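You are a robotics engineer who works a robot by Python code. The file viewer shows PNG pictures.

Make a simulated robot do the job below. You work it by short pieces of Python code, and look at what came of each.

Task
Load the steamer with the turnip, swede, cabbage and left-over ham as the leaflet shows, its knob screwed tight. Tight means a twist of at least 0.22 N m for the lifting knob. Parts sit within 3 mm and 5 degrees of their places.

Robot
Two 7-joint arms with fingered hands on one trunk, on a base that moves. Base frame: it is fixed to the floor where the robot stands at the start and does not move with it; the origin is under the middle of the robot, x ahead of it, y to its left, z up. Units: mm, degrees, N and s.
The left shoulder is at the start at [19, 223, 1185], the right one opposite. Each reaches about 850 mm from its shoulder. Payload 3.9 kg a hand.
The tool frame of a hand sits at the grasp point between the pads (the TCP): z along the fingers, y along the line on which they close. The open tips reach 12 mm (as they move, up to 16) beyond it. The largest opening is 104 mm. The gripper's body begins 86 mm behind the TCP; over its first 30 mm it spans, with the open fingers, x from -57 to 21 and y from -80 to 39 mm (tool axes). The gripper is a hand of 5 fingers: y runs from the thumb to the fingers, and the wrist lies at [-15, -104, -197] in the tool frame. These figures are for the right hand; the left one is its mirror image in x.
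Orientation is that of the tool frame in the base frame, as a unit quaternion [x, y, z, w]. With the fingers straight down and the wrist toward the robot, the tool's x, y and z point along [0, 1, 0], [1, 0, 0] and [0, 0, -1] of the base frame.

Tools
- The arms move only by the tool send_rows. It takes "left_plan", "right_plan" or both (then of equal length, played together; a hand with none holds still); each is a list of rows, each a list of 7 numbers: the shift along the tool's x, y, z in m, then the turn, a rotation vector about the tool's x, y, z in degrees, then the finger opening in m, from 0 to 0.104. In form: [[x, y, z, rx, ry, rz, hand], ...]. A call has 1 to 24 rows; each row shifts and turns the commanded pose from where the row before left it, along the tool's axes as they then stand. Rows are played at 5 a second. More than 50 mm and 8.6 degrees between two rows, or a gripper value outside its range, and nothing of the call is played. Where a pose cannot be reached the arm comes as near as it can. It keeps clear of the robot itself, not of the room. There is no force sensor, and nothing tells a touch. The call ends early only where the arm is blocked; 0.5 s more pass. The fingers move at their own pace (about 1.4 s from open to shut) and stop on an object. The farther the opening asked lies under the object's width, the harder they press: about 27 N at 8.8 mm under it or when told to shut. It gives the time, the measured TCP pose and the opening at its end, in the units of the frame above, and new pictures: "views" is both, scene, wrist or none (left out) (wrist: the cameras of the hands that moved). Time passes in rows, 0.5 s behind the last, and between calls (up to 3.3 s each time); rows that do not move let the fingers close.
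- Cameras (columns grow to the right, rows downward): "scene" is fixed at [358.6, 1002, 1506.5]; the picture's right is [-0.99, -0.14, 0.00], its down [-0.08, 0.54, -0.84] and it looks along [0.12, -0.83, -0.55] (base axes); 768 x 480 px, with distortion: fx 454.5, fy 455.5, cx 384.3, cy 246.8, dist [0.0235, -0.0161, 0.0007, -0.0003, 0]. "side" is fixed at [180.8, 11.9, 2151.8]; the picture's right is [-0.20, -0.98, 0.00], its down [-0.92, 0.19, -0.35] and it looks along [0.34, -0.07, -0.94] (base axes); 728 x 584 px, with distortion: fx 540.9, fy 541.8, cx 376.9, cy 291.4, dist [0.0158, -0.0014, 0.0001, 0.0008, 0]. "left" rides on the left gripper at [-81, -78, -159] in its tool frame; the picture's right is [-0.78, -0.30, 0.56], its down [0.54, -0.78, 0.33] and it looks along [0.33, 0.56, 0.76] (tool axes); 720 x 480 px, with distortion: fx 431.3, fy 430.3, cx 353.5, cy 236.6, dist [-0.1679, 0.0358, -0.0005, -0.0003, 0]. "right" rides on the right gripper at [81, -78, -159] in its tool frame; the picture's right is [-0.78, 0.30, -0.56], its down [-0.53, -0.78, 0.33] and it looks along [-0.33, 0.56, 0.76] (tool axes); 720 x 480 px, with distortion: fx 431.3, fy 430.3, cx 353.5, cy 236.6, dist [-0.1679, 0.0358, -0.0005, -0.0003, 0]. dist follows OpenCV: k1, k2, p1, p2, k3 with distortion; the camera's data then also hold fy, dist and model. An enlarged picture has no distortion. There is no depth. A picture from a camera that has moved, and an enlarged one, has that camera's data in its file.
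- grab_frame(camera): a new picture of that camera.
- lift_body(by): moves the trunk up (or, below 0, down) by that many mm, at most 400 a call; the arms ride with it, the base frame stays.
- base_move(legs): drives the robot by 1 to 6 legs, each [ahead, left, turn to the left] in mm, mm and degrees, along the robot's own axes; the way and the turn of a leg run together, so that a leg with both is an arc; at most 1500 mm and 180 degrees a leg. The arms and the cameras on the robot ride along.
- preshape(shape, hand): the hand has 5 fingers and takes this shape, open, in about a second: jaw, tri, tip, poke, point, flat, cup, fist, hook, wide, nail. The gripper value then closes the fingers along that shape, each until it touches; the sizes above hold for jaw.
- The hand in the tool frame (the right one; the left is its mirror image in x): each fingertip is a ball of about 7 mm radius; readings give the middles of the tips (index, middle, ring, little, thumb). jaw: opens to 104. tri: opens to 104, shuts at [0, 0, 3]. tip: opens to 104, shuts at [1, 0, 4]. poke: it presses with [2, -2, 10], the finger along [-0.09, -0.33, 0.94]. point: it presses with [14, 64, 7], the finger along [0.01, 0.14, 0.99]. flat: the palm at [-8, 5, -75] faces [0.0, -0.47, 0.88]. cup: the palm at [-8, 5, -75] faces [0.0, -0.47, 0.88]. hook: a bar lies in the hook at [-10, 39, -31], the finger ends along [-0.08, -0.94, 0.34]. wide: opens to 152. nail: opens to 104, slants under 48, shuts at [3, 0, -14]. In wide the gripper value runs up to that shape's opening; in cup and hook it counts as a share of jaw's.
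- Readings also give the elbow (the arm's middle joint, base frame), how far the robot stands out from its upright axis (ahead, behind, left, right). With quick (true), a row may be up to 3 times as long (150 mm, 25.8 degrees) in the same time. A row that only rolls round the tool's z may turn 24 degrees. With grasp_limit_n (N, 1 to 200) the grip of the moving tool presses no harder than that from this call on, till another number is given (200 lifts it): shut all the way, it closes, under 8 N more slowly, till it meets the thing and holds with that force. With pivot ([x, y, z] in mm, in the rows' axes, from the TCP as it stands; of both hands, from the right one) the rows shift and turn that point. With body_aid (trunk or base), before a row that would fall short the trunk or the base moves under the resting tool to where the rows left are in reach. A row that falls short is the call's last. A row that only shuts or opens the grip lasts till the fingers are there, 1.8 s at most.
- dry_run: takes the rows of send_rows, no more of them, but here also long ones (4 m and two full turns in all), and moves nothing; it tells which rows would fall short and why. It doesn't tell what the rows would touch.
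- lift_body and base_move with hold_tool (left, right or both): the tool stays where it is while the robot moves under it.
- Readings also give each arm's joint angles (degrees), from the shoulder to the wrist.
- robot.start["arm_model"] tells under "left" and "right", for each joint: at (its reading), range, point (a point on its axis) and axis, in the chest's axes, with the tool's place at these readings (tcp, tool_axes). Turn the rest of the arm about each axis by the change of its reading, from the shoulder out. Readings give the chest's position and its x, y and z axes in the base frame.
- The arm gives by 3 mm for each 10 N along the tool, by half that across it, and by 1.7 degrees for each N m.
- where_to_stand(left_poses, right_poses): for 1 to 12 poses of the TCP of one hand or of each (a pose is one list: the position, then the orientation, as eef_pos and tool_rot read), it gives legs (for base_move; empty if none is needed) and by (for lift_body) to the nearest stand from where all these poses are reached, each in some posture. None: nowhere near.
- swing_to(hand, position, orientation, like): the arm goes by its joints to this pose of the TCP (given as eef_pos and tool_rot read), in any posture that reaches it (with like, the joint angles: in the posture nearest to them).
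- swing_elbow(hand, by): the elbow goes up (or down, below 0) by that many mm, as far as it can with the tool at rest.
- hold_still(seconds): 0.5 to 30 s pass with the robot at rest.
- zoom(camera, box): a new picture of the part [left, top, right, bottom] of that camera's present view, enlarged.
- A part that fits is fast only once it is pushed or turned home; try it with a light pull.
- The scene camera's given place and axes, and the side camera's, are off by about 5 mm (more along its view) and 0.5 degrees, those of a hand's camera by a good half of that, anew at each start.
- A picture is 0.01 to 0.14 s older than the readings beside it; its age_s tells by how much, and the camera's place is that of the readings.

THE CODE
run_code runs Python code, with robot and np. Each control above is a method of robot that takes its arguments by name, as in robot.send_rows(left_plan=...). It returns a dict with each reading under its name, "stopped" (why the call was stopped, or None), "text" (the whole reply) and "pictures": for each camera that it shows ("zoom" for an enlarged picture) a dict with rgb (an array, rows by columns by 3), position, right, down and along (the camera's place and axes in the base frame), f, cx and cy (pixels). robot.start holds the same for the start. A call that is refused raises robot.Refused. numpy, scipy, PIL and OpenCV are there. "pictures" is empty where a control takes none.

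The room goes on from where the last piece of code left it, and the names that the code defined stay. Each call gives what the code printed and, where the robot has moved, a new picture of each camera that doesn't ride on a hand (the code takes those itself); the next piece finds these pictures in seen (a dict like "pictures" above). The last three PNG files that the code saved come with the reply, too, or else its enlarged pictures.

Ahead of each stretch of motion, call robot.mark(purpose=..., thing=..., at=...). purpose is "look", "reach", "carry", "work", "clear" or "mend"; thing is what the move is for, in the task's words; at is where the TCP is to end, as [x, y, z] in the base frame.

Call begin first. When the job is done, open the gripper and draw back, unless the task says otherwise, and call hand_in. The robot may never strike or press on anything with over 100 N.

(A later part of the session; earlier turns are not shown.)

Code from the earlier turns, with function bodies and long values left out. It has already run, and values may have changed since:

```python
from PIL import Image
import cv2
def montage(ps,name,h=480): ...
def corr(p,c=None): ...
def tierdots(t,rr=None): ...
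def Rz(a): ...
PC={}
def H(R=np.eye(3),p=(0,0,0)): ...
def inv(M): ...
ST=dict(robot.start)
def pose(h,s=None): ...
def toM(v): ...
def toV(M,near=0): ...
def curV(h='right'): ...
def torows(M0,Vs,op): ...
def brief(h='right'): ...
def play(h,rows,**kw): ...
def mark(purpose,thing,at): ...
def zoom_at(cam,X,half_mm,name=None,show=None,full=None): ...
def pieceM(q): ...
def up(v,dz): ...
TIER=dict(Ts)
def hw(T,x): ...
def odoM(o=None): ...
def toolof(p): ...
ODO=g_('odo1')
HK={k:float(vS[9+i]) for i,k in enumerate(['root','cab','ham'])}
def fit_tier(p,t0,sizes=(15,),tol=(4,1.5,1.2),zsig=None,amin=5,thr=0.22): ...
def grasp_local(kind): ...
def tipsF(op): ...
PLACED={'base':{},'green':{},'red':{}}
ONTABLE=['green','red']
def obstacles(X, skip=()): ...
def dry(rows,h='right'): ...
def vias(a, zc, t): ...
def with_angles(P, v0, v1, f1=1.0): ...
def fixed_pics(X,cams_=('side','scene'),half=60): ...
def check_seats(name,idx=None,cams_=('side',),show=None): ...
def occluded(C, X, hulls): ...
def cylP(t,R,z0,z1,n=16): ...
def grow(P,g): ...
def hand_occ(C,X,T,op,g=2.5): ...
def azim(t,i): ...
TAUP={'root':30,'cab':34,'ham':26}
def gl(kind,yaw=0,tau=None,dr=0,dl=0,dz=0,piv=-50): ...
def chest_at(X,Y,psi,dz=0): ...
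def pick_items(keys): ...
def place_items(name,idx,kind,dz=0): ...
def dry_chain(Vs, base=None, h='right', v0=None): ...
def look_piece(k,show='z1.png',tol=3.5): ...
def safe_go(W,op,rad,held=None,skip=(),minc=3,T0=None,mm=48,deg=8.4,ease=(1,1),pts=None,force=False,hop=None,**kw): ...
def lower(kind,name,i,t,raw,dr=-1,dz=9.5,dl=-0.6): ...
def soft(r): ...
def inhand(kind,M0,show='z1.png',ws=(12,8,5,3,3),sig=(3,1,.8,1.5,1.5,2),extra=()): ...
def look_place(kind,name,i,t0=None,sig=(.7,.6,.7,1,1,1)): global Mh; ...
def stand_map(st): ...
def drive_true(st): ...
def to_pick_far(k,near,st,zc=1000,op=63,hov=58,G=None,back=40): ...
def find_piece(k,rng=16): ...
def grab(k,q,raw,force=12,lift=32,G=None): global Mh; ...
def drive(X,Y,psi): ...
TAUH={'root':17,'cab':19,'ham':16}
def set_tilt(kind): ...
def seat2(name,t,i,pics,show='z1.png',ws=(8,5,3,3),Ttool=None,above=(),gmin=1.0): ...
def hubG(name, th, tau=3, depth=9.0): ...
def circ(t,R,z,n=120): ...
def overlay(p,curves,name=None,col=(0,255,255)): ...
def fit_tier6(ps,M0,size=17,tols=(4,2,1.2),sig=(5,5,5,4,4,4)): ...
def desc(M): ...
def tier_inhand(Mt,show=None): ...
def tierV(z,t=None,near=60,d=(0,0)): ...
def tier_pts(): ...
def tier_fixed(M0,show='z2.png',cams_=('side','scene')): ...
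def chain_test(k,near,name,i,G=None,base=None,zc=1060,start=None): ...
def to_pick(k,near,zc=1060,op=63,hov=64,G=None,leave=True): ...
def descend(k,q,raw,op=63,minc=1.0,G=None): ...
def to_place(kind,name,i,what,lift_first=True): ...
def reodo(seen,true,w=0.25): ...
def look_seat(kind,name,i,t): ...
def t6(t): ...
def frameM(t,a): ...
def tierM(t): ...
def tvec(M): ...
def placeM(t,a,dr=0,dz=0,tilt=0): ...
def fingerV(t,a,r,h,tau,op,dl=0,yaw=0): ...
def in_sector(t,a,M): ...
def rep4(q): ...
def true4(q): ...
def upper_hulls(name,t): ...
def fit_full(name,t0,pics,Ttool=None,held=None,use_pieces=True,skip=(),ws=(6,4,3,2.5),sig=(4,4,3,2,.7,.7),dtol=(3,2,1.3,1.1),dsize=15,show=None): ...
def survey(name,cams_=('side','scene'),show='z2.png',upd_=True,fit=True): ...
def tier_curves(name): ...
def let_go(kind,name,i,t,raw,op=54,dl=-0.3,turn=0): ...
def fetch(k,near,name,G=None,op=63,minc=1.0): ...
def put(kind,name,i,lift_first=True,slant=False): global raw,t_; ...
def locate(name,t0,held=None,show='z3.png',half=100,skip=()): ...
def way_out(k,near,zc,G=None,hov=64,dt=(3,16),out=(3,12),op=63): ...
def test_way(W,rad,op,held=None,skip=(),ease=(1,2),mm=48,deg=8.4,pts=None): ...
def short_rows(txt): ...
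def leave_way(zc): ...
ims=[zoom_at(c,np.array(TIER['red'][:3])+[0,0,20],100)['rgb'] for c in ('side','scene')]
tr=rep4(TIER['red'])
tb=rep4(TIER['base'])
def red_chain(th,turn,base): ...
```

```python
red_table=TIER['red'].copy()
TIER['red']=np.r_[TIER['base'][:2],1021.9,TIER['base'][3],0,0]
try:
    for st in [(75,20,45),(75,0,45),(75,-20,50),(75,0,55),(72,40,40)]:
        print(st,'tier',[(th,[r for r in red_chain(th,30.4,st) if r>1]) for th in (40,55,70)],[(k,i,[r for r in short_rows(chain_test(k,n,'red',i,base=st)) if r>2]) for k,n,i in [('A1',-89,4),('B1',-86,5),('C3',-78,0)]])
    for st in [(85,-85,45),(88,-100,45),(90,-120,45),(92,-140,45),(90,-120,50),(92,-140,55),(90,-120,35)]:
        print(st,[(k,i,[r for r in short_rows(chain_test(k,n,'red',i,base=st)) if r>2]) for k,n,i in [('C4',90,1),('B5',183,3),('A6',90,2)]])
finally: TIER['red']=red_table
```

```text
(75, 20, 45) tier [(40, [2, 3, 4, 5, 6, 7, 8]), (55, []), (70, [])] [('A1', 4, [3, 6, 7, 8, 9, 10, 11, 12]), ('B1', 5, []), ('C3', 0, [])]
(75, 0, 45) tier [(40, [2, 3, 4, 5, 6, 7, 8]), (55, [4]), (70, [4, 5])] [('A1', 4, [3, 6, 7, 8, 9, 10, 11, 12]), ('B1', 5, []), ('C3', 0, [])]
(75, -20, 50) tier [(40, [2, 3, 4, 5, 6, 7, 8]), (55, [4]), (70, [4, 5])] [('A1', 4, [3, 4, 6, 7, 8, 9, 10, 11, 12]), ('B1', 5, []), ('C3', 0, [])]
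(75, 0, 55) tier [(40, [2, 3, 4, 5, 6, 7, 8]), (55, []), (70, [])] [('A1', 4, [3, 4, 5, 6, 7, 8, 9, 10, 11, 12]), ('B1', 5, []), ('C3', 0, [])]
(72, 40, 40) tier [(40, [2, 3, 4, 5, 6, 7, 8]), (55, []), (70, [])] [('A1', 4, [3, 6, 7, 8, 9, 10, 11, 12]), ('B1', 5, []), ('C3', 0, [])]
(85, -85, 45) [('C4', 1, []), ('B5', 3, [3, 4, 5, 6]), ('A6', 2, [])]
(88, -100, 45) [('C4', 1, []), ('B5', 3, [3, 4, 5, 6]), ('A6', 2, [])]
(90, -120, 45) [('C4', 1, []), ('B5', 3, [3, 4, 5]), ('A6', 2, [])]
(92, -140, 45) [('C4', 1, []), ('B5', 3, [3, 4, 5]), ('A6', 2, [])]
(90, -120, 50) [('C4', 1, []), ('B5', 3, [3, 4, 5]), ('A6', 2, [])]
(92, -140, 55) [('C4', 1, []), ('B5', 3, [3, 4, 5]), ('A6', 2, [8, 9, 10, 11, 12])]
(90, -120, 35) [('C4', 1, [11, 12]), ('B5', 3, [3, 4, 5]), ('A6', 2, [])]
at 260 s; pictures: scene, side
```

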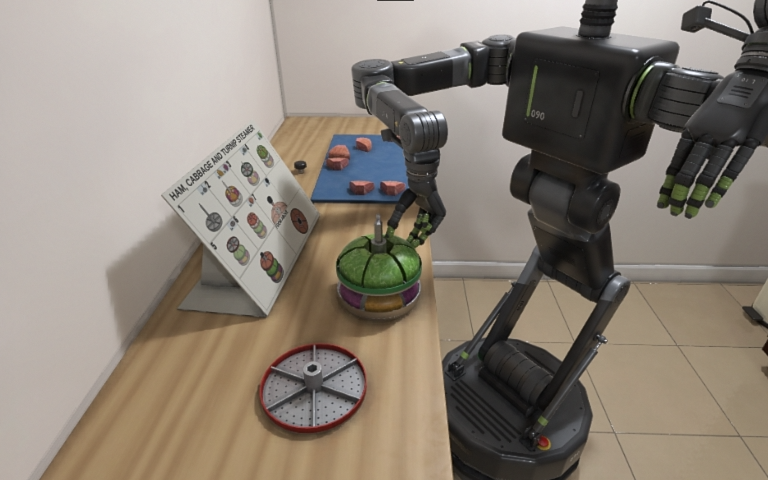

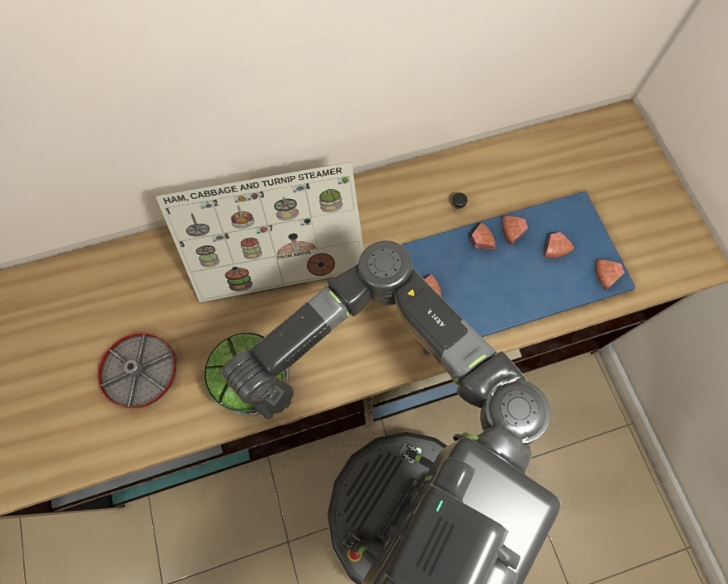

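```python
tR=np.r_[TIER['base'][:2],1021.9,TIER['base'][3],0,0]
def sec_test(i,base,wind=0,kind='ham',G=None,verbose=False):
    G=grasp_local(kind) if G is None else G; t=rep4(tR); a=azim(t,i)+wind; tl=TAUH[kind]-5
    hv=toV(placeM(t,a,5,HK[kind]+1,tl)@G,a); f=toV(placeM(t,a,-1,9,tl)@G,a); ps=fingerV(t,a,86,21.5,TAUP[kind],54)
    mid=np.r_[base[0]+480,base[1]-20,1090,np.clip(a,-20,180),8,0]
    txt=dry_chain([mid,(mid+up(hv,25))/2,up(hv,25),hv,f,ps,up(ps,50)],base)
    if verbose: print(txt[:200])
    return [r for r in short_rows(txt) if r>2]
def pick_test(k,near,base,G=None,verbose=False):
    kind=PC[k]['kind']; G=grasp_local(kind) if G is None else G; g=toV(pieceM(rep4(PC[k]['q']))@G,near)
    mid=np.r_[base[0]+480,base[1]-20,1090,np.clip(near,-20,150),8,0]
    txt=dry_chain([mid,(mid+up(g,80))/2,up(g,80),g,up(g,32)],base)
    if verbose: print(txt[:200])
    return [r for r in short_rows(txt) if r>2]
for st in [(55,-44,35),(30,20,30),(0,20,30),(40,60,20),(20,100,20),(60,100,30),(50,150,30),(0,-44,35),(0,100,40),(60,0,15),(60,60,0)]:
    print(st,'s4',sec_test(4,st),'s5',sec_test(5,st),'s0',sec_test(0,st),[(k,pick_test(k,n,st)) for k,n in [('A1',-89),('B1',-86),('C3',-78)]],'tier',[r for r in red_chain(65,30.4,st) if r>1])
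sec_test(4,(75,20,45),verbose=True)
for st in [(85,-85,45),(90,-120,45),(95,-160,40),(100,-200,40),(100,-200,25)]:
    print(st,'s4+',sec_test(4,st,360),'s3',sec_test(3,st),'s2',sec_test(2,st),[(k,pick_test(k,n,st)) for k,n in [('B5',183),('A6',90),('C4',90),('A1',271),('B1',274)]])
```

```text
(55, -44, 35) s4 [3, 4, 5, 6, 7] s5 [3, 4, 5, 6, 7] s0 [] [('A1', [3, 4, 5]), ('B1', [3, 4, 5]), ('C3', [3, 4, 5])] tier [2, 3, 4, 5, 6]
(30, 20, 30) s4 [3, 4, 5, 6, 7] s5 [3, 4, 5, 6, 7] s0 [] [('A1', [3, 4, 5]), ('B1', [3, 4, 5]), ('C3', [3, 4, 5])] tier [2, 3, 4, 5, 6]
(0, 20, 30) s4 [3, 4, 5, 6, 7] s5 [3, 4, 5, 6, 7] s0 [] [('A1', [3, 4, 5]), ('B1', [3, 4, 5]), ('C3', [3, 4, 5])] tier [2, 3, 4, 5, 6]
(40, 60, 20) s4 [3, 4, 5, 6, 7] s5 [3, 4, 5, 6, 7] s0 [] [('A1', [3, 4, 5]), ('B1', [3, 4, 5]), ('C3', [3, 4, 5])] tier [2, 3, 4, 5, 6]
(20, 100, 20) s4 [3, 4, 5, 6, 7] s5 [3, 4, 5, 6, 7] s0 [] [('A1', [3, 4, 5]), ('B1', [3, 4, 5]), ('C3', [3, 4, 5])] tier [2, 3, 4, 5]
(60, 100, 30) s4 [3, 4, 5, 6, 7] s5 [3, 4, 5, 6, 7] s0 [] [('A1', [3, 4, 5]), ('B1', [3, 4, 5]), ('C3', [3, 4, 5])] tier []
(50, 150, 30) s4 [3, 4, 5, 6, 7] s5 [3, 4, 5, 6, 7] s0 [] [('A1', [3, 4, 5]), ('B1', [3, 4, 5]), ('C3', [3, 4, 5])] tier []
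(0, -44, 35) s4 [3, 4, 5, 6, 7] s5 [3, 4, 5, 6, 7] s0 [] [('A1', [3, 4, 5]), ('B1', [3, 4, 5]), ('C3', [3, 4, 5])] tier [2, 3, 4, 5, 6]
(0, 100, 40) s4 [3, 4, 5, 6, 7] s5 [3, 4, 5, 6, 7] s0 [] [('A1', [3, 4, 5]), ('B1', [3, 4, 5]), ('C3', [3, 4, 5])] tier []
(60, 0, 15) s4 [3, 4, 5, 6, 7] s5 [3, 4, 5, 6, 7] s0 [] [('A1', [3, 4, 5]), ('B1', [3, 4, 5]), ('C3', [3, 4, 5])] tier [2, 3, 4, 5, 6]
(60, 60, 0) s4 [3, 4, 5, 6, 7] s5 [3, 4, 5, 6, 7] s0 [6, 7] [('A1', [3, 4, 5]), ('B1', [3, 4, 5]), ('C3', [3, 4, 5])] tier [2, 3, 4, 5, 6]
right hand would fall short: row 1, 2, 3, 4, 5, 6, 7 (row 1: joint 7 at its end (1 is at the shoulder); short by 148.0 mm and 50.0 degrees; another posture of the arm reaches the last pose; with body_
(85, -85, 45) s4+ [3, 4, 5, 6, 7] s3 [] s2 [] [('B5', [3, 4, 5]), ('A6', []), ('C4', []), ('A1', []), ('B1', [3, 4, 5])]
(90, -120, 45) s4+ [3, 4, 5, 6, 7] s3 [] s2 [] [('B5', [3, 4, 5]), ('A6', []), ('C4', []), ('A1', []), ('B1', [3, 4, 5])]
(95, -160, 40) s4+ [3, 4, 5, 6, 7] s3 [] s2 [] [('B5', [4]), ('A6', []), ('C4', []), ('A1', []), ('B1', [3, 4, 5])]
(100, -200, 40) s4+ [3, 4, 5, 6, 7] s3 [3, 4, 5] s2 [3, 4, 5, 6, 7] [('B5', []), ('A6', []), ('C4', []), ('A1', []), ('B1', [3, 4, 5])]
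(100, -200, 25) s4+ [3, 4, 5, 6, 7] s3 [3, 4, 5, 6, 7] s2 [3, 4, 5, 6, 7] [('B5', []), ('A6', []), ('C4', []), ('A1', []), ('B1', [3, 4, 5])]
at 260 s; pictures: scene, side
```

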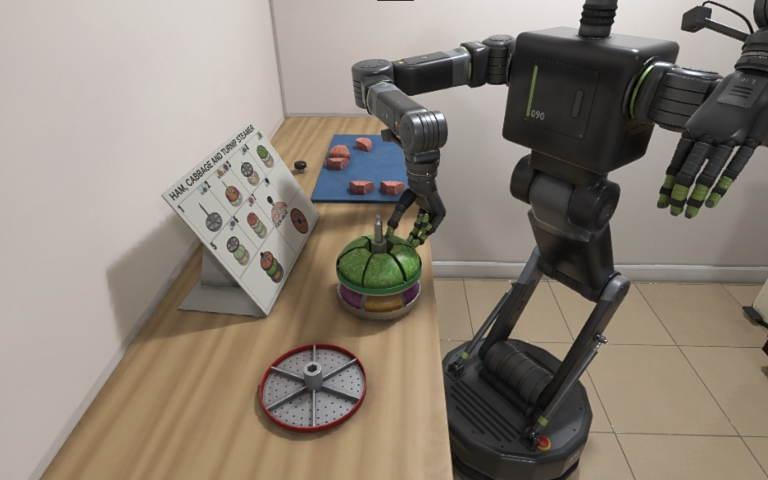

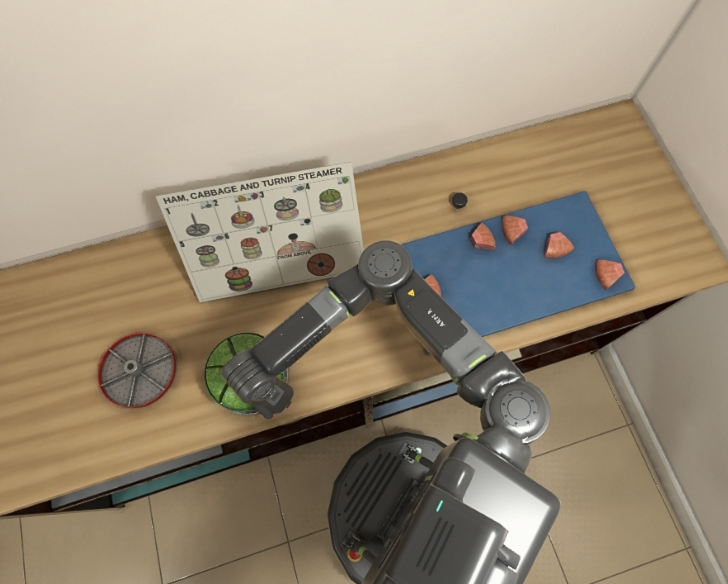

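```python
def lead(base,th):
    c=curV(); m=np.r_[base[0]+480,base[1]-20,1090,np.clip(th,-20,180),8,0]; m0=m.copy(); m0[3]=(c[3]+m[3])/2; return m0,m
def sec_test(i,base,wind=0,kind='ham',G=None,verbose=False):
    G=grasp_local(kind) if G is None else G; t=rep4(tR); a=azim(t,i)+wind; tl=TAUH[kind]-5
    hv=toV(placeM(t,a,5,HK[kind]+1,tl)@G,a); f=toV(placeM(t,a,-1,9,tl)@G,a); ps=fingerV(t,a,86,21.5,TAUP[kind],54)
    m0,mid=lead(base,a)
    txt=dry_chain([m0,mid,(mid+up(hv,25))/2,up(hv,25),hv,f,ps,up(ps,50)],base)
    if verbose: print(txt[:200])
    return [r for r in short_rows(txt) if r>3]
def pick_test(k,near,base,G=None,verbose=False):
    kind=PC[k]['kind']; G=grasp_local(kind) if G is None else G; g=toV(pieceM(rep4(PC[k]['q']))@G,near)
    m0,mid=lead(base,min(near,150))
    txt=dry_chain([m0,mid,(mid+up(g,80))/2,up(g,80),g,up(g,32)],base)
    if verbose: print(txt[:200])
    return [r for r in short_rows(txt) if r>3]
for st in [(55,-44,35),(30,20,30),(0,20,30),(40,60,20),(20,100,20),(60,100,30),(50,150,30),(0,-44,35),(0,100,40),(30,100,35),(60,0,15),(60,60,0),(75,20,45)]:
    print(st,'s4',sec_test(4,st),'s5',sec_test(5,st),'s0',sec_test(0,st),[(k,pick_test(k,n,st)) for k,n in [('A1',-89),('B1',-86),('C3',-78)]],'tier',[r for r in red_chain(65,30.4,st) if r>1])
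sec_test(4,(75,20,45),verbose=True)
```

```text
(55, -44, 35) s4 [] s5 [] s0 [] [('A1', []), ('B1', []), ('C3', [])] tier [2, 3, 4, 5, 6]
(30, 20, 30) s4 [] s5 [] s0 [] [('A1', []), ('B1', []), ('C3', [])] tier [2, 3, 4, 5, 6]
(0, 20, 30) s4 [] s5 [] s0 [] [('A1', []), ('B1', []), ('C3', [])] tier [2, 3, 4, 5, 6]
(40, 60, 20) s4 [] s5 [] s0 [] [('A1', []), ('B1', []), ('C3', [])] tier [2, 3, 4, 5, 6]
(20, 100, 20) s4 [] s5 [] s0 [] [('A1', []), ('B1', []), ('C3', [])] tier [2, 3, 4, 5]
(60, 100, 30) s4 [] s5 [] s0 [] [('A1', []), ('B1', []), ('C3', [])] tier []
(50, 150, 30) s4 [] s5 [] s0 [] [('A1', []), ('B1', []), ('C3', [])] tier []
(0, -44, 35) s4 [] s5 [] s0 [] [('A1', []), ('B1', []), ('C3', [])] tier [2, 3, 4, 5, 6]
(0, 100, 40) s4 [] s5 [] s0 [] [('A1', []), ('B1', []), ('C3', [])] tier []
(30, 100, 35) s4 [] s5 [] s0 [] [('A1', []), ('B1', []), ('C3', [])] tier []
(60, 0, 15) s4 [] s5 [] s0 [] [('A1', []), ('B1', []), ('C3', [])] tier [2, 3, 4, 5, 6]
(60, 60, 0) s4 [] s5 [] s0 [7, 8] [('A1', []), ('B1', []), ('C3', [5, 6])] tier [2, 3, 4, 5, 6]
(75, 20, 45) s4 [] s5 [] s0 [] [('A1', []), ('B1', []), ('C3', [])] tier []
every row is in reach
at 260 s; pictures: scene, side
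```

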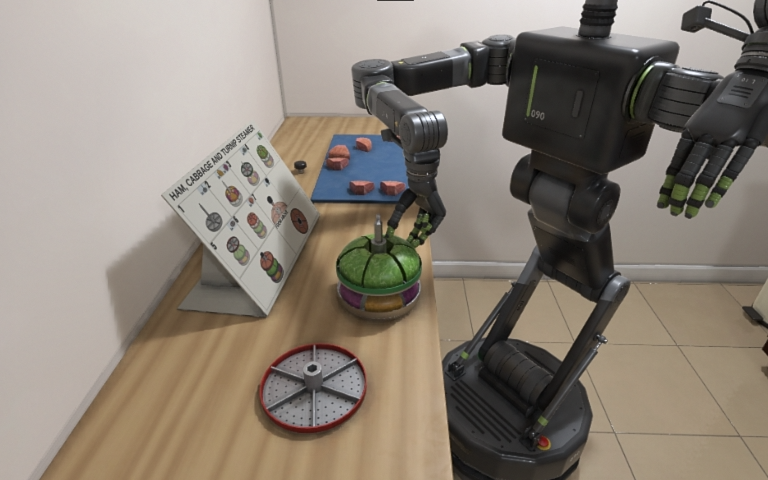

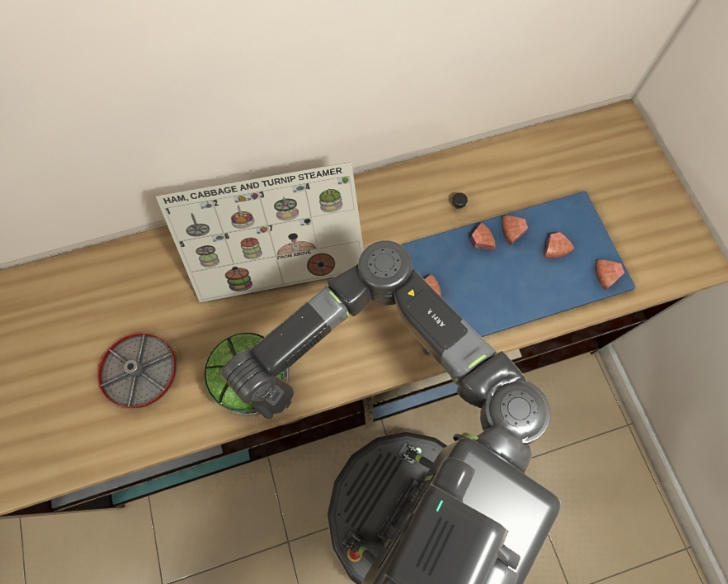

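```python
tr=rep4(TIER['red']); gR=toV(H(np.eye(3),tr[:3])@hubG('red',65),65); mark('reach','red tier',gR)
W0,P=leave_way(1075); e=np.r_[395,105,1115,135,6,0]
W=[W0[0]]+with_angles([W0[0][:3]+[0,0,0],W0[1][:3],e[:3]],W0[0],e)[1:]
W[1][3:]=W0[0][3:]+[-8,-4,0]
safe_go(W,52,[5,30],minc=1.5,ease=(1,1))
survey('green',show='z3.png')
```

```text
13 rows {} clear {}
t=264.1 right V [ 394.8  105.3 1114.1  135.     6.1    0. ] open 51.5 q [87, 45, -76, 117, 104, -72, -19] elbow [581.0, -220.0, 1258.0] stopped None
green off the post [-0.5  0.3] z 953.7 yaw 2.15 tilt [-0.05  0.03] {'d': 0, 'c': 293, 'p': 0, 'rib': 51} 0.31
green 0 off [-0.3 -0.5 -0.9] middle 0.6 worst corner 1.2 against the base 2.1 0.41 179
green 1 off [-0.1 -1.9 -2.4] middle 1.9 worst corner 3.1 against the base 0.6 0.28 199
green 2 off [ 0.4 -1.  -1.3] middle 1.1 worst corner 1.9 against the base 1.4 0.22 167
green 3 off [ 0.1 -1.5 -2.3] middle 1.5 worst corner 2.8 against the base 0.3 0.21 128
green 4 off [-1.6 -0.7 -1.9] middle 1.7 worst corner 3.1 against the base 2.2 0.13 101
green 5 off [ 0.4 -2.2 -2.5] middle 2.3 worst corner 3.7 against the base 0.1 0.31 201
at 264 s; pictures: scene, side, z3.png
```

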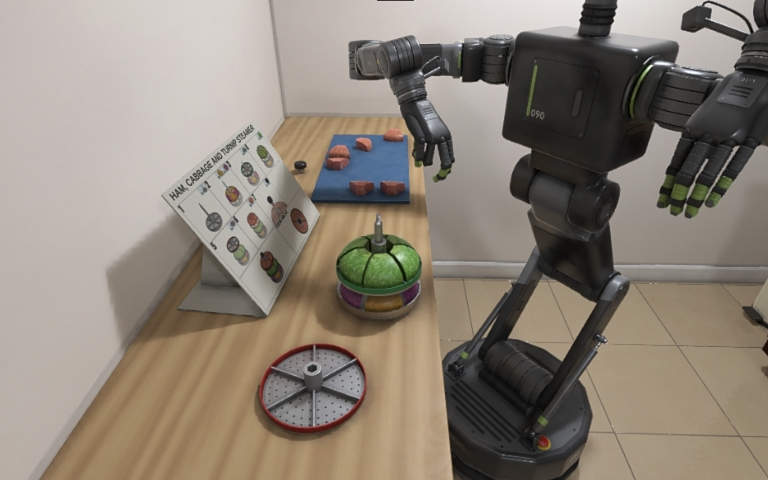

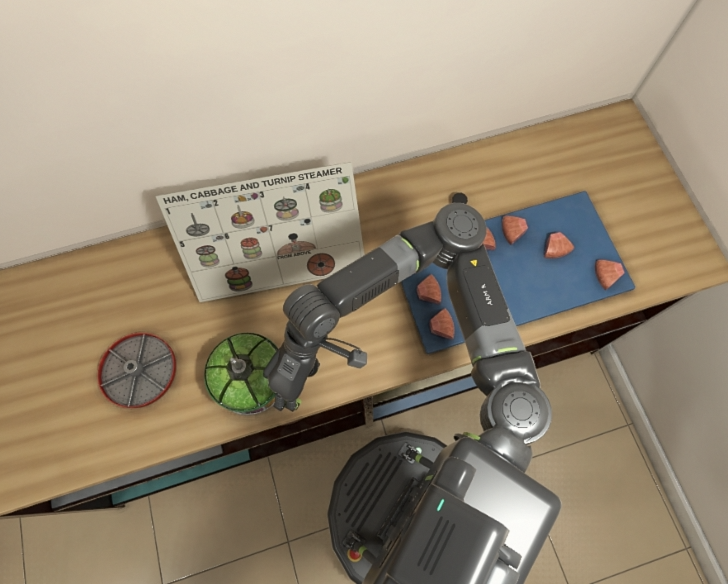

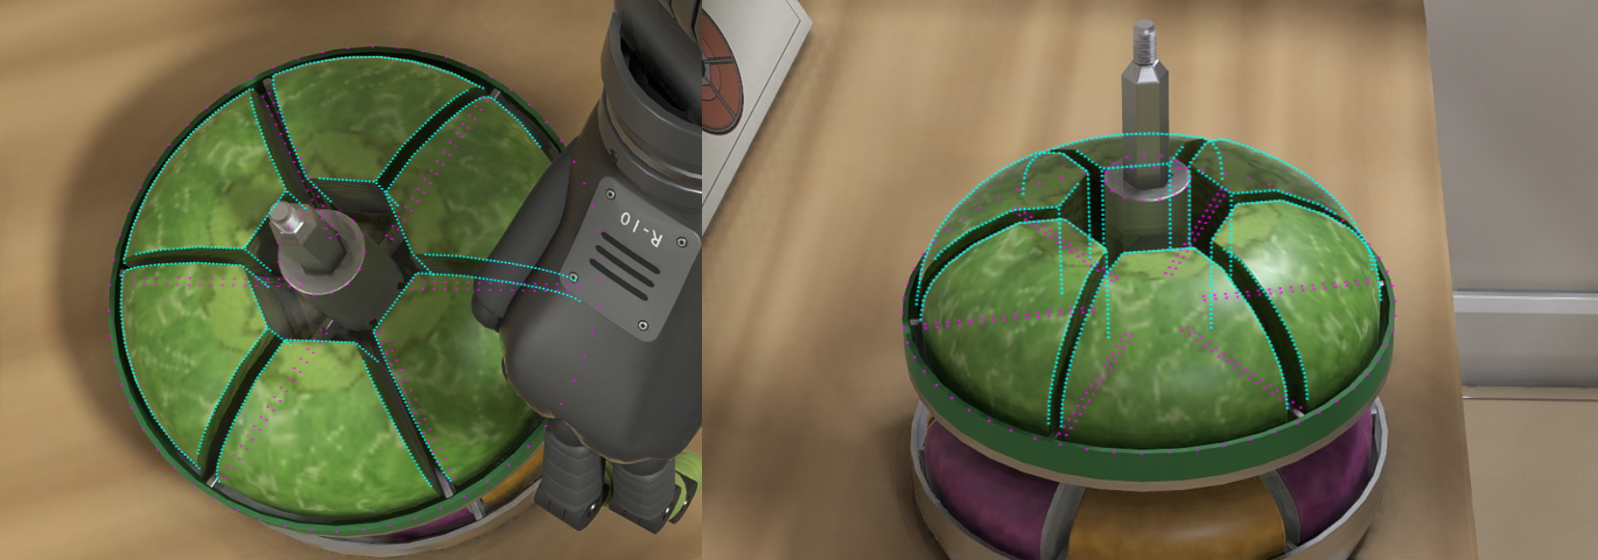

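```python
TIER['green'][3]=16.25
for i in range(6): k_,o_=PLACED['green'][i]; PLACED['green'][i]=(k_,o_+[0,1.5,1.55])
survey('green',show=None,fit=False)
drive_true((55,115,35))
brief()
tr=rep4(TIER['red']); gR=toV(H(np.eye(3),tr[:3])@hubG('red',65),65)
W=with_angles([curV()[:3],np.r_[450,420,1110],np.r_[gR[:2],gR[2]+95]],curV(),gR)[1:]+[up(gR,62)]
test_way(W,[60,30],46)
```

```text
green 0 off [-0.3  1.   0.6] middle 1.0 worst corner 1.4 against the base 2.1 0.4 178
green 1 off [-0.1 -0.4 -0.9] middle 0.4 worst corner 1.0 against the base 0.7 0.28 198
green 2 off [0.4 0.5 0.2] middle 0.7 worst corner 0.8 against the base 1.4 0.22 167
green 3 off [ 0.1 -0.  -0.7] middle 0.1 worst corner 0.7 against the base 0.3 0.23 128
green 4 off [-1.6  0.7 -0.3] middle 1.7 worst corner 1.9 against the base 2.2 0.13 100
green 5 off [ 0.5 -0.7 -0.9] middle 0.9 worst corner 1.5 against the base 0.1 0.33 202
base [58.7, 113.3, 35.1] None t 266.4
t=266.4 right V [ 392.6  247.5 1114.6  125.3    6.    -0. ] open 51.5 q [87, 46, -76, 117, 104, -72, -19] elbow [521.0, -102.0, 1260.0] stopped None
10 {} True
at 266 s; pictures: scene, side, 1296_zoom.png, 1298_zoom.png
```

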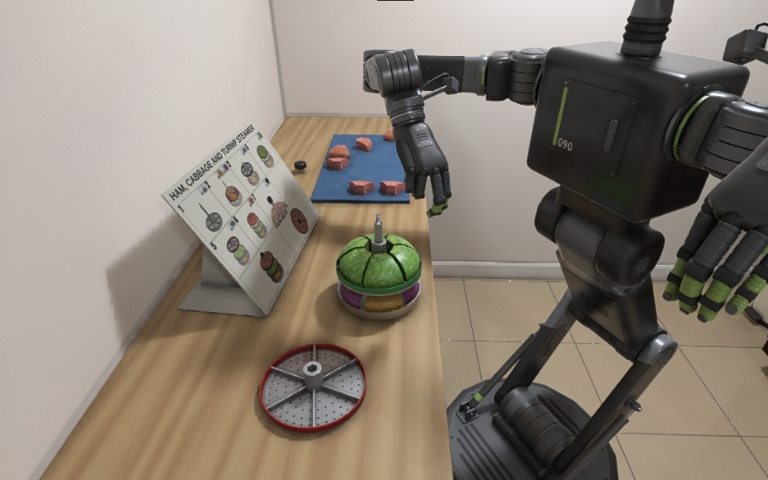

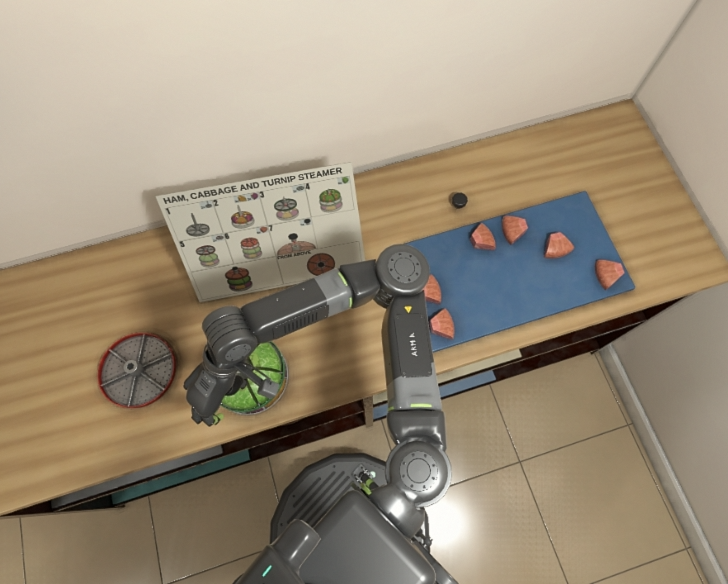

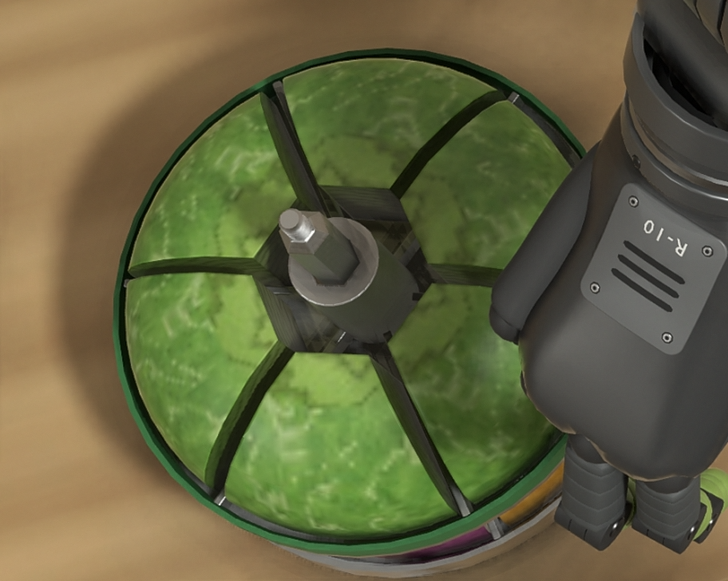

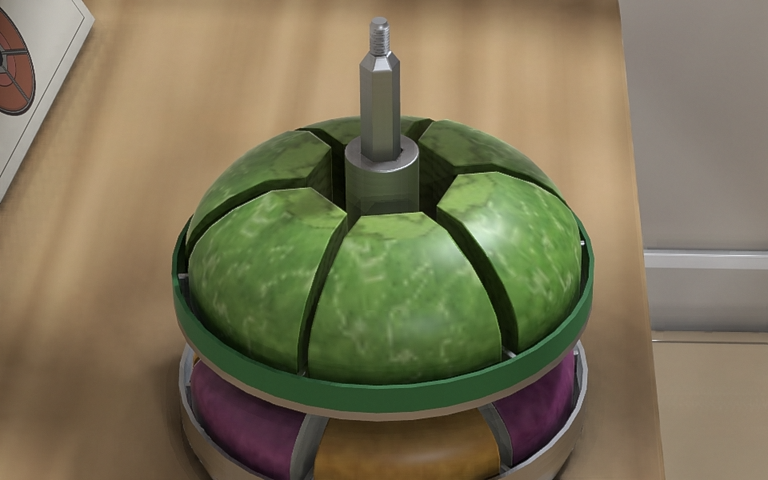

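```python
safe_go(W,46,[60,30],ease=(1,2))
raw=zoom_at('right',tr[:3],100); t_r,n_,e_=fit_tier(corr(raw),tr,sizes=(17,)); print(t_r.round(2),(t_r-tr).round(2),n_,e_)
Image.fromarray(overlay(corr(raw),[tierdots(t_r),circ(t_r[:2],88,t_r[2]+12,60),circ(t_r[:2],15,t_r[2]+44,30)])).save('z1.png')
def forearm_clear():
    Wr=hw(pose('right'),[-15,-104,-197]); E=np.array(ST['right_elbow']); P=np.linspace(E,Wr,60); tip=np.r_[rep4(TIER['base'])[:2],1078]; return Wr.round(),E,np.linalg.norm(P-tip,axis=1).min().round()
print(forearm_clear())
```

```text
10 rows {} clear {}
t=268.9 right V [556.1 502.3 987.1  65.3   3.2   0.2] open 45.6 q [81, 6, -87, 52, 71, -53, 20] elbow [470.0, 114.0, 1216.0] stopped None
[550.78 502.63 886.86 -14.73] [-2.77  0.6   0.99  0.12] 76 0.16
(array([ 532.,  411., 1190.]), array([ 469.7,  113.7, 1216.5]), np.float64(127.0))
at 269 s; pictures: scene, side, z1.png
```

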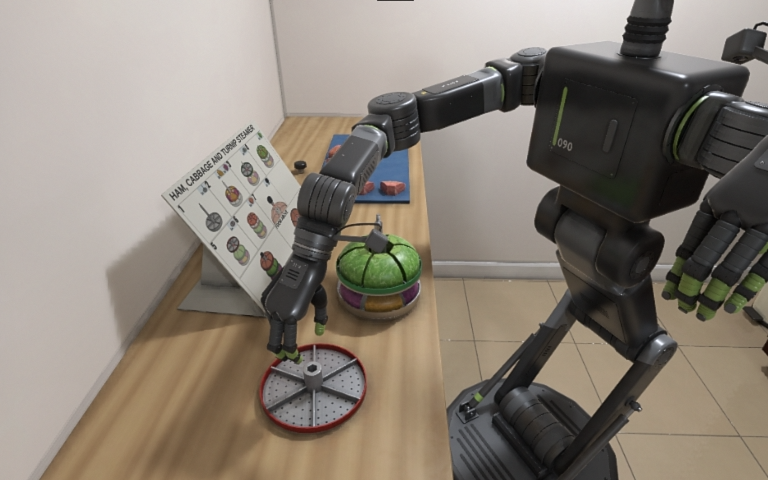

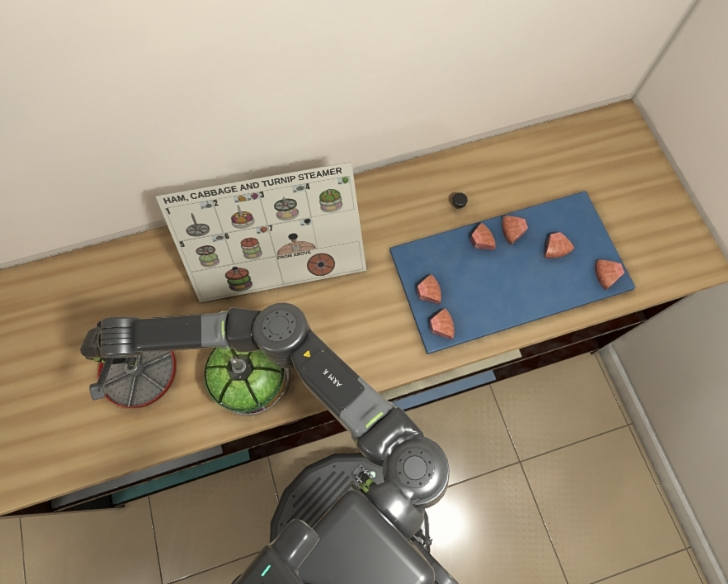

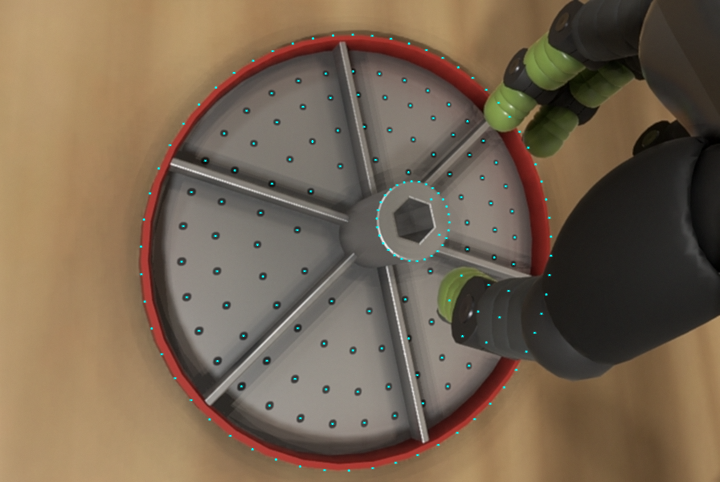

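```python
ODO[:2]+=0.6*(TIER['red'][:2]-hw(odoM(),t_r[:3])[:2])
gR=toV(H(np.eye(3),t_r[:3])@hubG('red',65),65); mark('reach','red tier',gR)
safe_go([up(gR,40),gR],46,[10],T0=toolof(raw),mm=24,ease=(0,2),minc=1,hop=45.5)
raw=zoom_at('right',t_r[:3],100); t_r2,n_,e_=fit_tier(corr(raw),t_r,sizes=(17,)); print(t_r2.round(2),(t_r2-t_r).round(2),n_,e_)
g2=toV(H(np.eye(3),t_r2[:3])@hubG('red',65),65); e=toV(toolof(raw),65)-g2; print('hand off',e.round(1),forearm_clear())
if np.abs(e[:3]).max()<2.5:
    rows=[] if np.abs(e[:2]).max()<1.2 else torows(toolof(raw),[g2],46); T0=toolof(raw) if not rows else toM(g2)
    play('right',rows+[[0,0,0,0,0,0,0.]],grasp_limit_n=20); print('shut on',ST['right_opening'])
    Mt=inv(T0)@H(Rz(t_r2[3]),t_r2[:3])
    if 14<ST['right_opening']<30:
        c=curV(); mark('carry','red tier',up(c,30)); play('right',torows(toM(c),[up(c,z) for z in (5,16,30)],0)); brief()
        Mt,raw=tier_inhand(Mt,'z1.png')
```

```text
4 rows {} clear {'hub_red': (7.8, 'middle', 2.0)}
t=270.7 right V [549.8 502.6 925.   64.8   2.8  -0.3] open 45.6 q [76, 4, -91, 49, 68, -47, 22] elbow [462.0, 116.0, 1185.0] stopped None
[551.14 503.07 885.98 -14.69] [ 0.37  0.44 -0.88  0.04] 62 0.17
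hand off [-1.3  0.   0.5 -0.2  0.  -0.1] (array([ 522.,  411., 1127.]), array([ 461.9,  116.5, 1185.2]), np.float64(81.0))
shut on 22.4
t=273.8 right V [551.2 501.4 955.7  64.9   3.   -0.2] open 22.0 q [78, 5, -89, 52, 68, -51, 23] elbow [466.0, 114.0, 1203.0] stopped None
tier in hand change [-2.01 -1.48  0.22 -2.12  0.93  3.27] [65] 0.25 tier pose [549.48 500.93 916.4  -11.77   0.84  -2.14]
at 274 s; pictures: scene, side, z1.png
```

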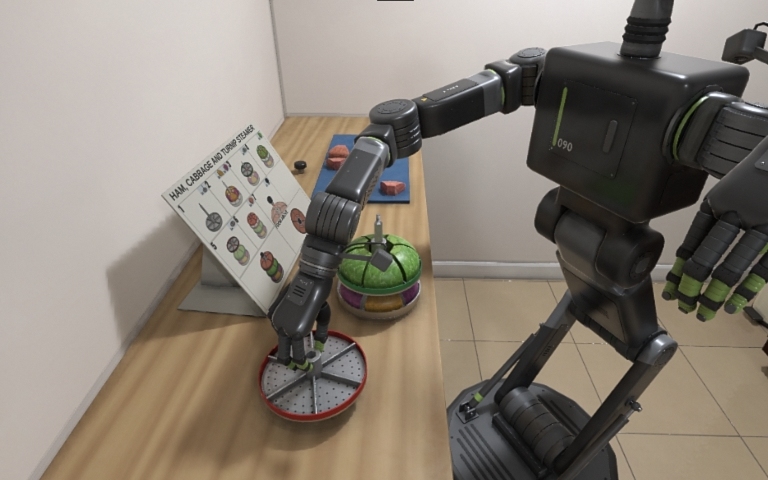

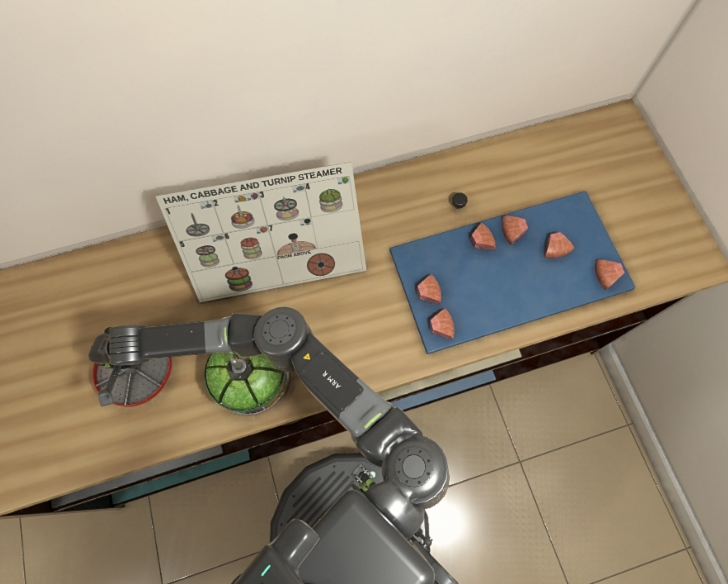

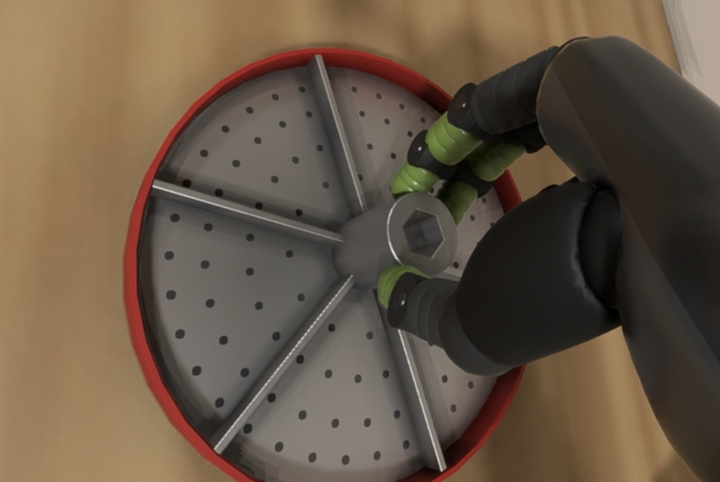

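```python
tb=rep4(TIER['base']); hv=tierV(1092,near=92); mark('carry','red tier',tierV(1021.9,near=92)); c=curV()
W=with_angles([c[:3],np.r_[c[:2]+[-4,-20],hv[2]+12],np.r_[hv[:2]+[6,22],hv[2]+12]],c,hv)[1:]+[hv]
safe_go(W,0,[70,14],skip=('red',),pts=tier_pts(),hop=22,ease=(1,2))
Mt,raw=tier_inhand(Mt,'z1.png')
Mw=tier_fixed(odoM()@toolof(raw)@Mt)
```

```text
11 rows {} clear {}
t=277.1 right V [ 482.   241.9 1126.9   91.9    0.5   -0.7] open 21.6 q [88, 56, -76, 116, 92, -65, 4] elbow [504.0, -157.0, 1264.0] stopped None
tier in hand change [-0.94  0.03 -0.09 -0.02  0.54 -0.56] [72] 0.31 tier pose [ 480.95  241.51 1089.3    14.97    0.44    0.06]
fixed cameras: tier off the post [-0.12 -0.53] z 1089.3 yaw,pitch,roll [-0.74  0.4   0.23] [43, 53] 0.41 vs hand [ 0.93  0.31  0.    0.17 -0.04 -0.1 ]
at 277 s; pictures: scene, side, z1.png, z2.png
```

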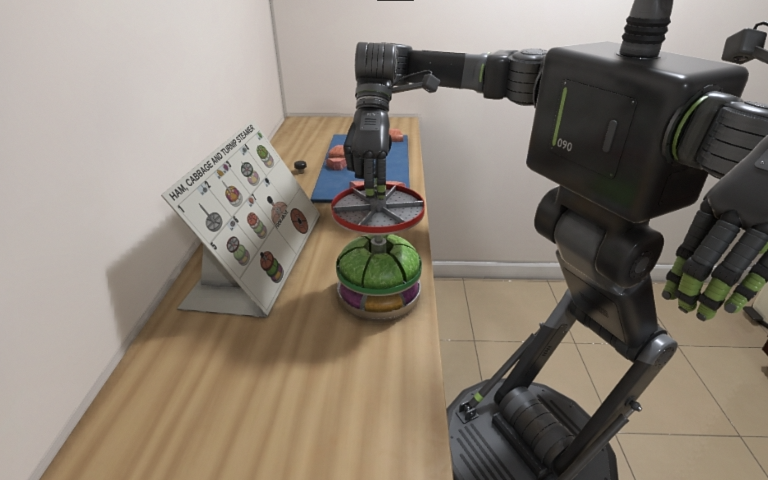

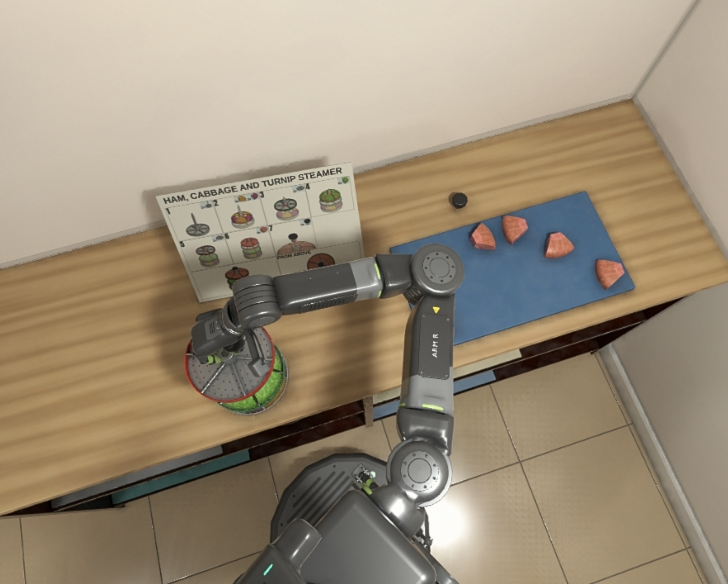

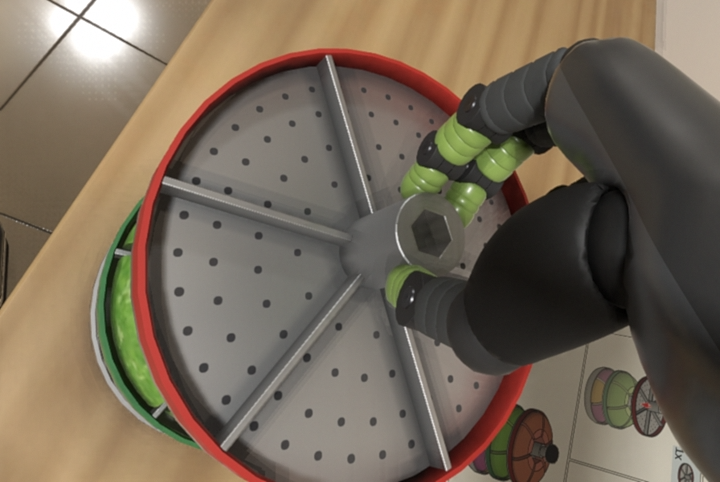

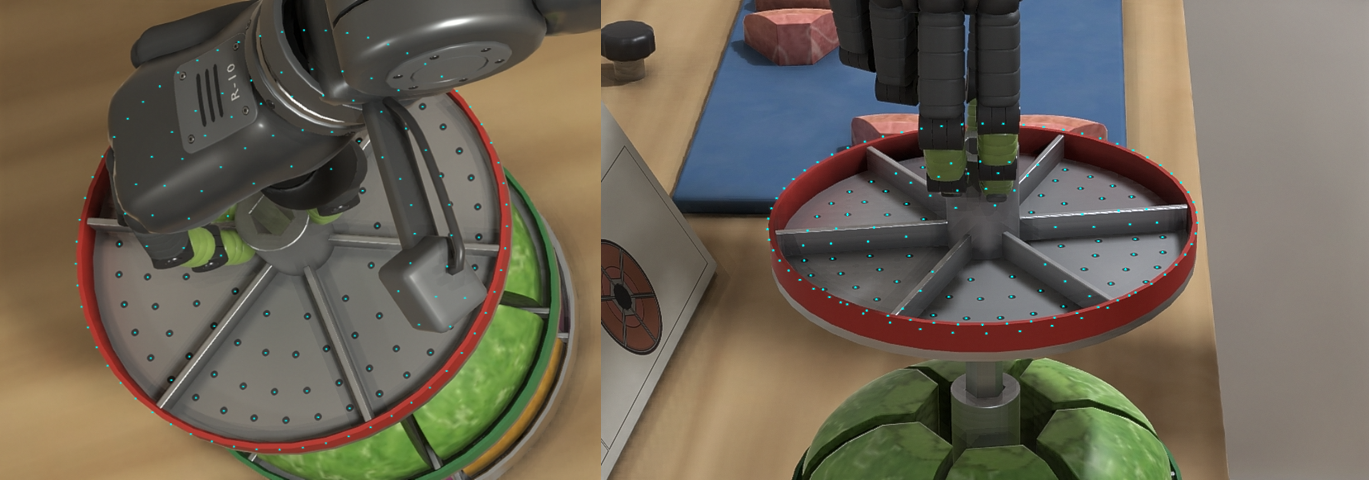

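```python
def lower_tier(zs,Mw,d=(-0.25,0.15)):
    T0=inv(odoM())@Mw@inv(Mt); tb_=rep4(TIER['base'])
    Vs=[tierV(z,tb_,92,d) for z in zs]; rows=torows(T0,Vs,0); ok,txt=dry(rows)
    if not ok: print(txt); raise RuntimeError
    play('right',rows); brief()
lower_tier([1085,1076,1068,1062,1057,1052],Mw)
Mt,raw=tier_inhand(Mt,'z1.png')
Mw=tier_fixed(odoM()@toolof(raw)@Mt)
```

```text
t=278.7 right V [ 483.3  241.8 1090.9   92.7    0.7   -1. ] open 21.6 q [84, 56, -78, 117, 87, -61, 3] elbow [509.0, -157.0, 1250.0] stopped None
tier in hand change [-0.03 -0.    0.01  0.03  0.09  0.08] [72] 0.29 tier pose [ 481.9   242.8  1051.93   15.75    0.05    0.01]
fixed cameras: tier off the post [-0.23 -0.06] z 1051.9 yaw,pitch,roll [0.11 0.05 0.06] [40, 60] 0.39 vs hand [-0.31 -0.2  -0.02  0.05 -0.01 -0.04]
at 279 s; pictures: scene, side, z1.png, z2.png
```

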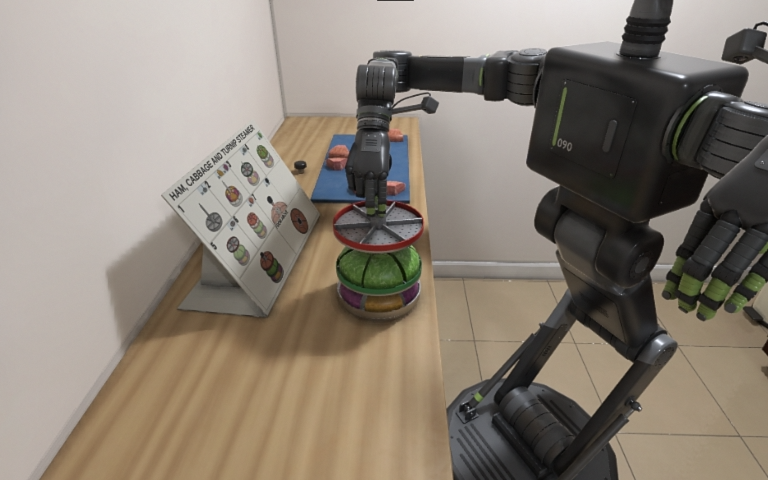

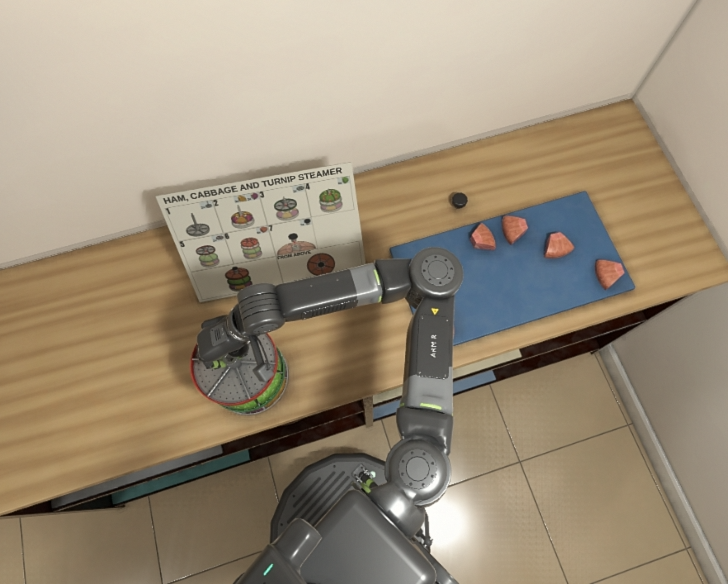

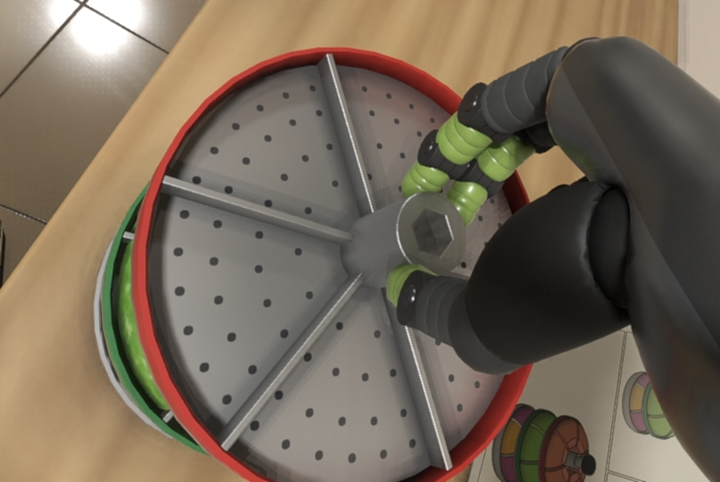

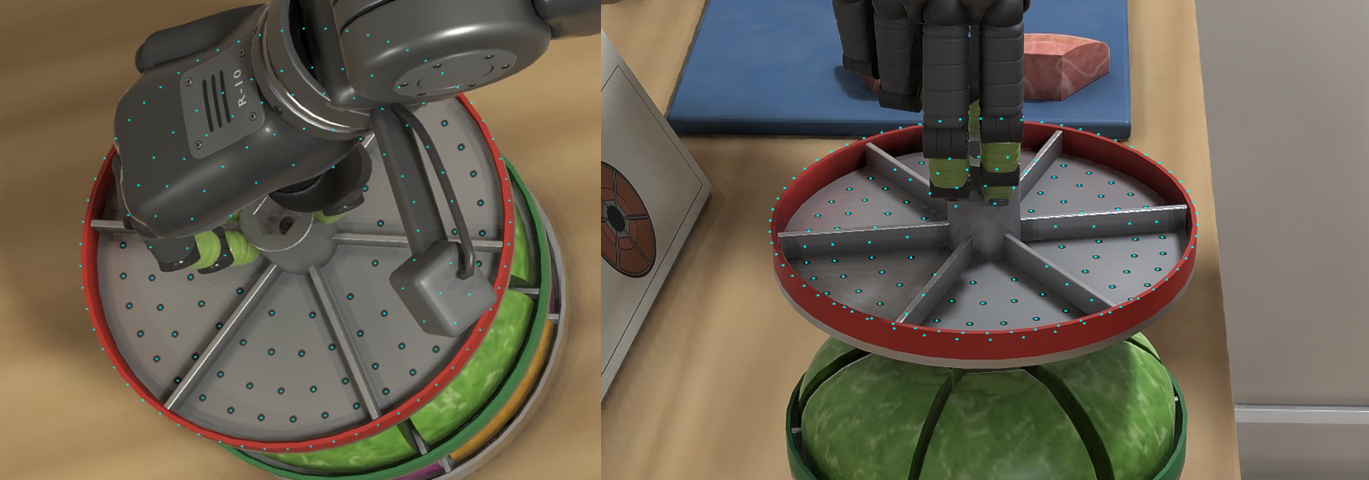

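```python
lower_tier([1041,1030,1024,1021.2],Mw)
Mt,raw=tier_inhand(Mt,'z1.png')
Mw=tier_fixed(odoM()@toolof(raw)@Mt)
```

```text
t=279.6 right V [ 483.   242.4 1060.6   92.7    0.6   -1. ] open 21.4 q [80, 56, -80, 117, 83, -58, 3] elbow [508.0, -164.0, 1239.0] stopped None
tier in hand change [-0.23 -0.23  0.06 -0.3   0.38 -0.3 ] [73] 0.3 tier pose [ 481.43  242.24 1020.12   15.49    0.48   -0.08]
fixed cameras: tier off the post [-0.63  0.12] z 1022.2 yaw,pitch,roll [-0.14  0.8  -0.07] [42, 63] 0.4 vs hand [-0.06  0.49  2.12  0.01  0.32 -0.03]
at 280 s; pictures: scene, side, z1.png, z2.png
```

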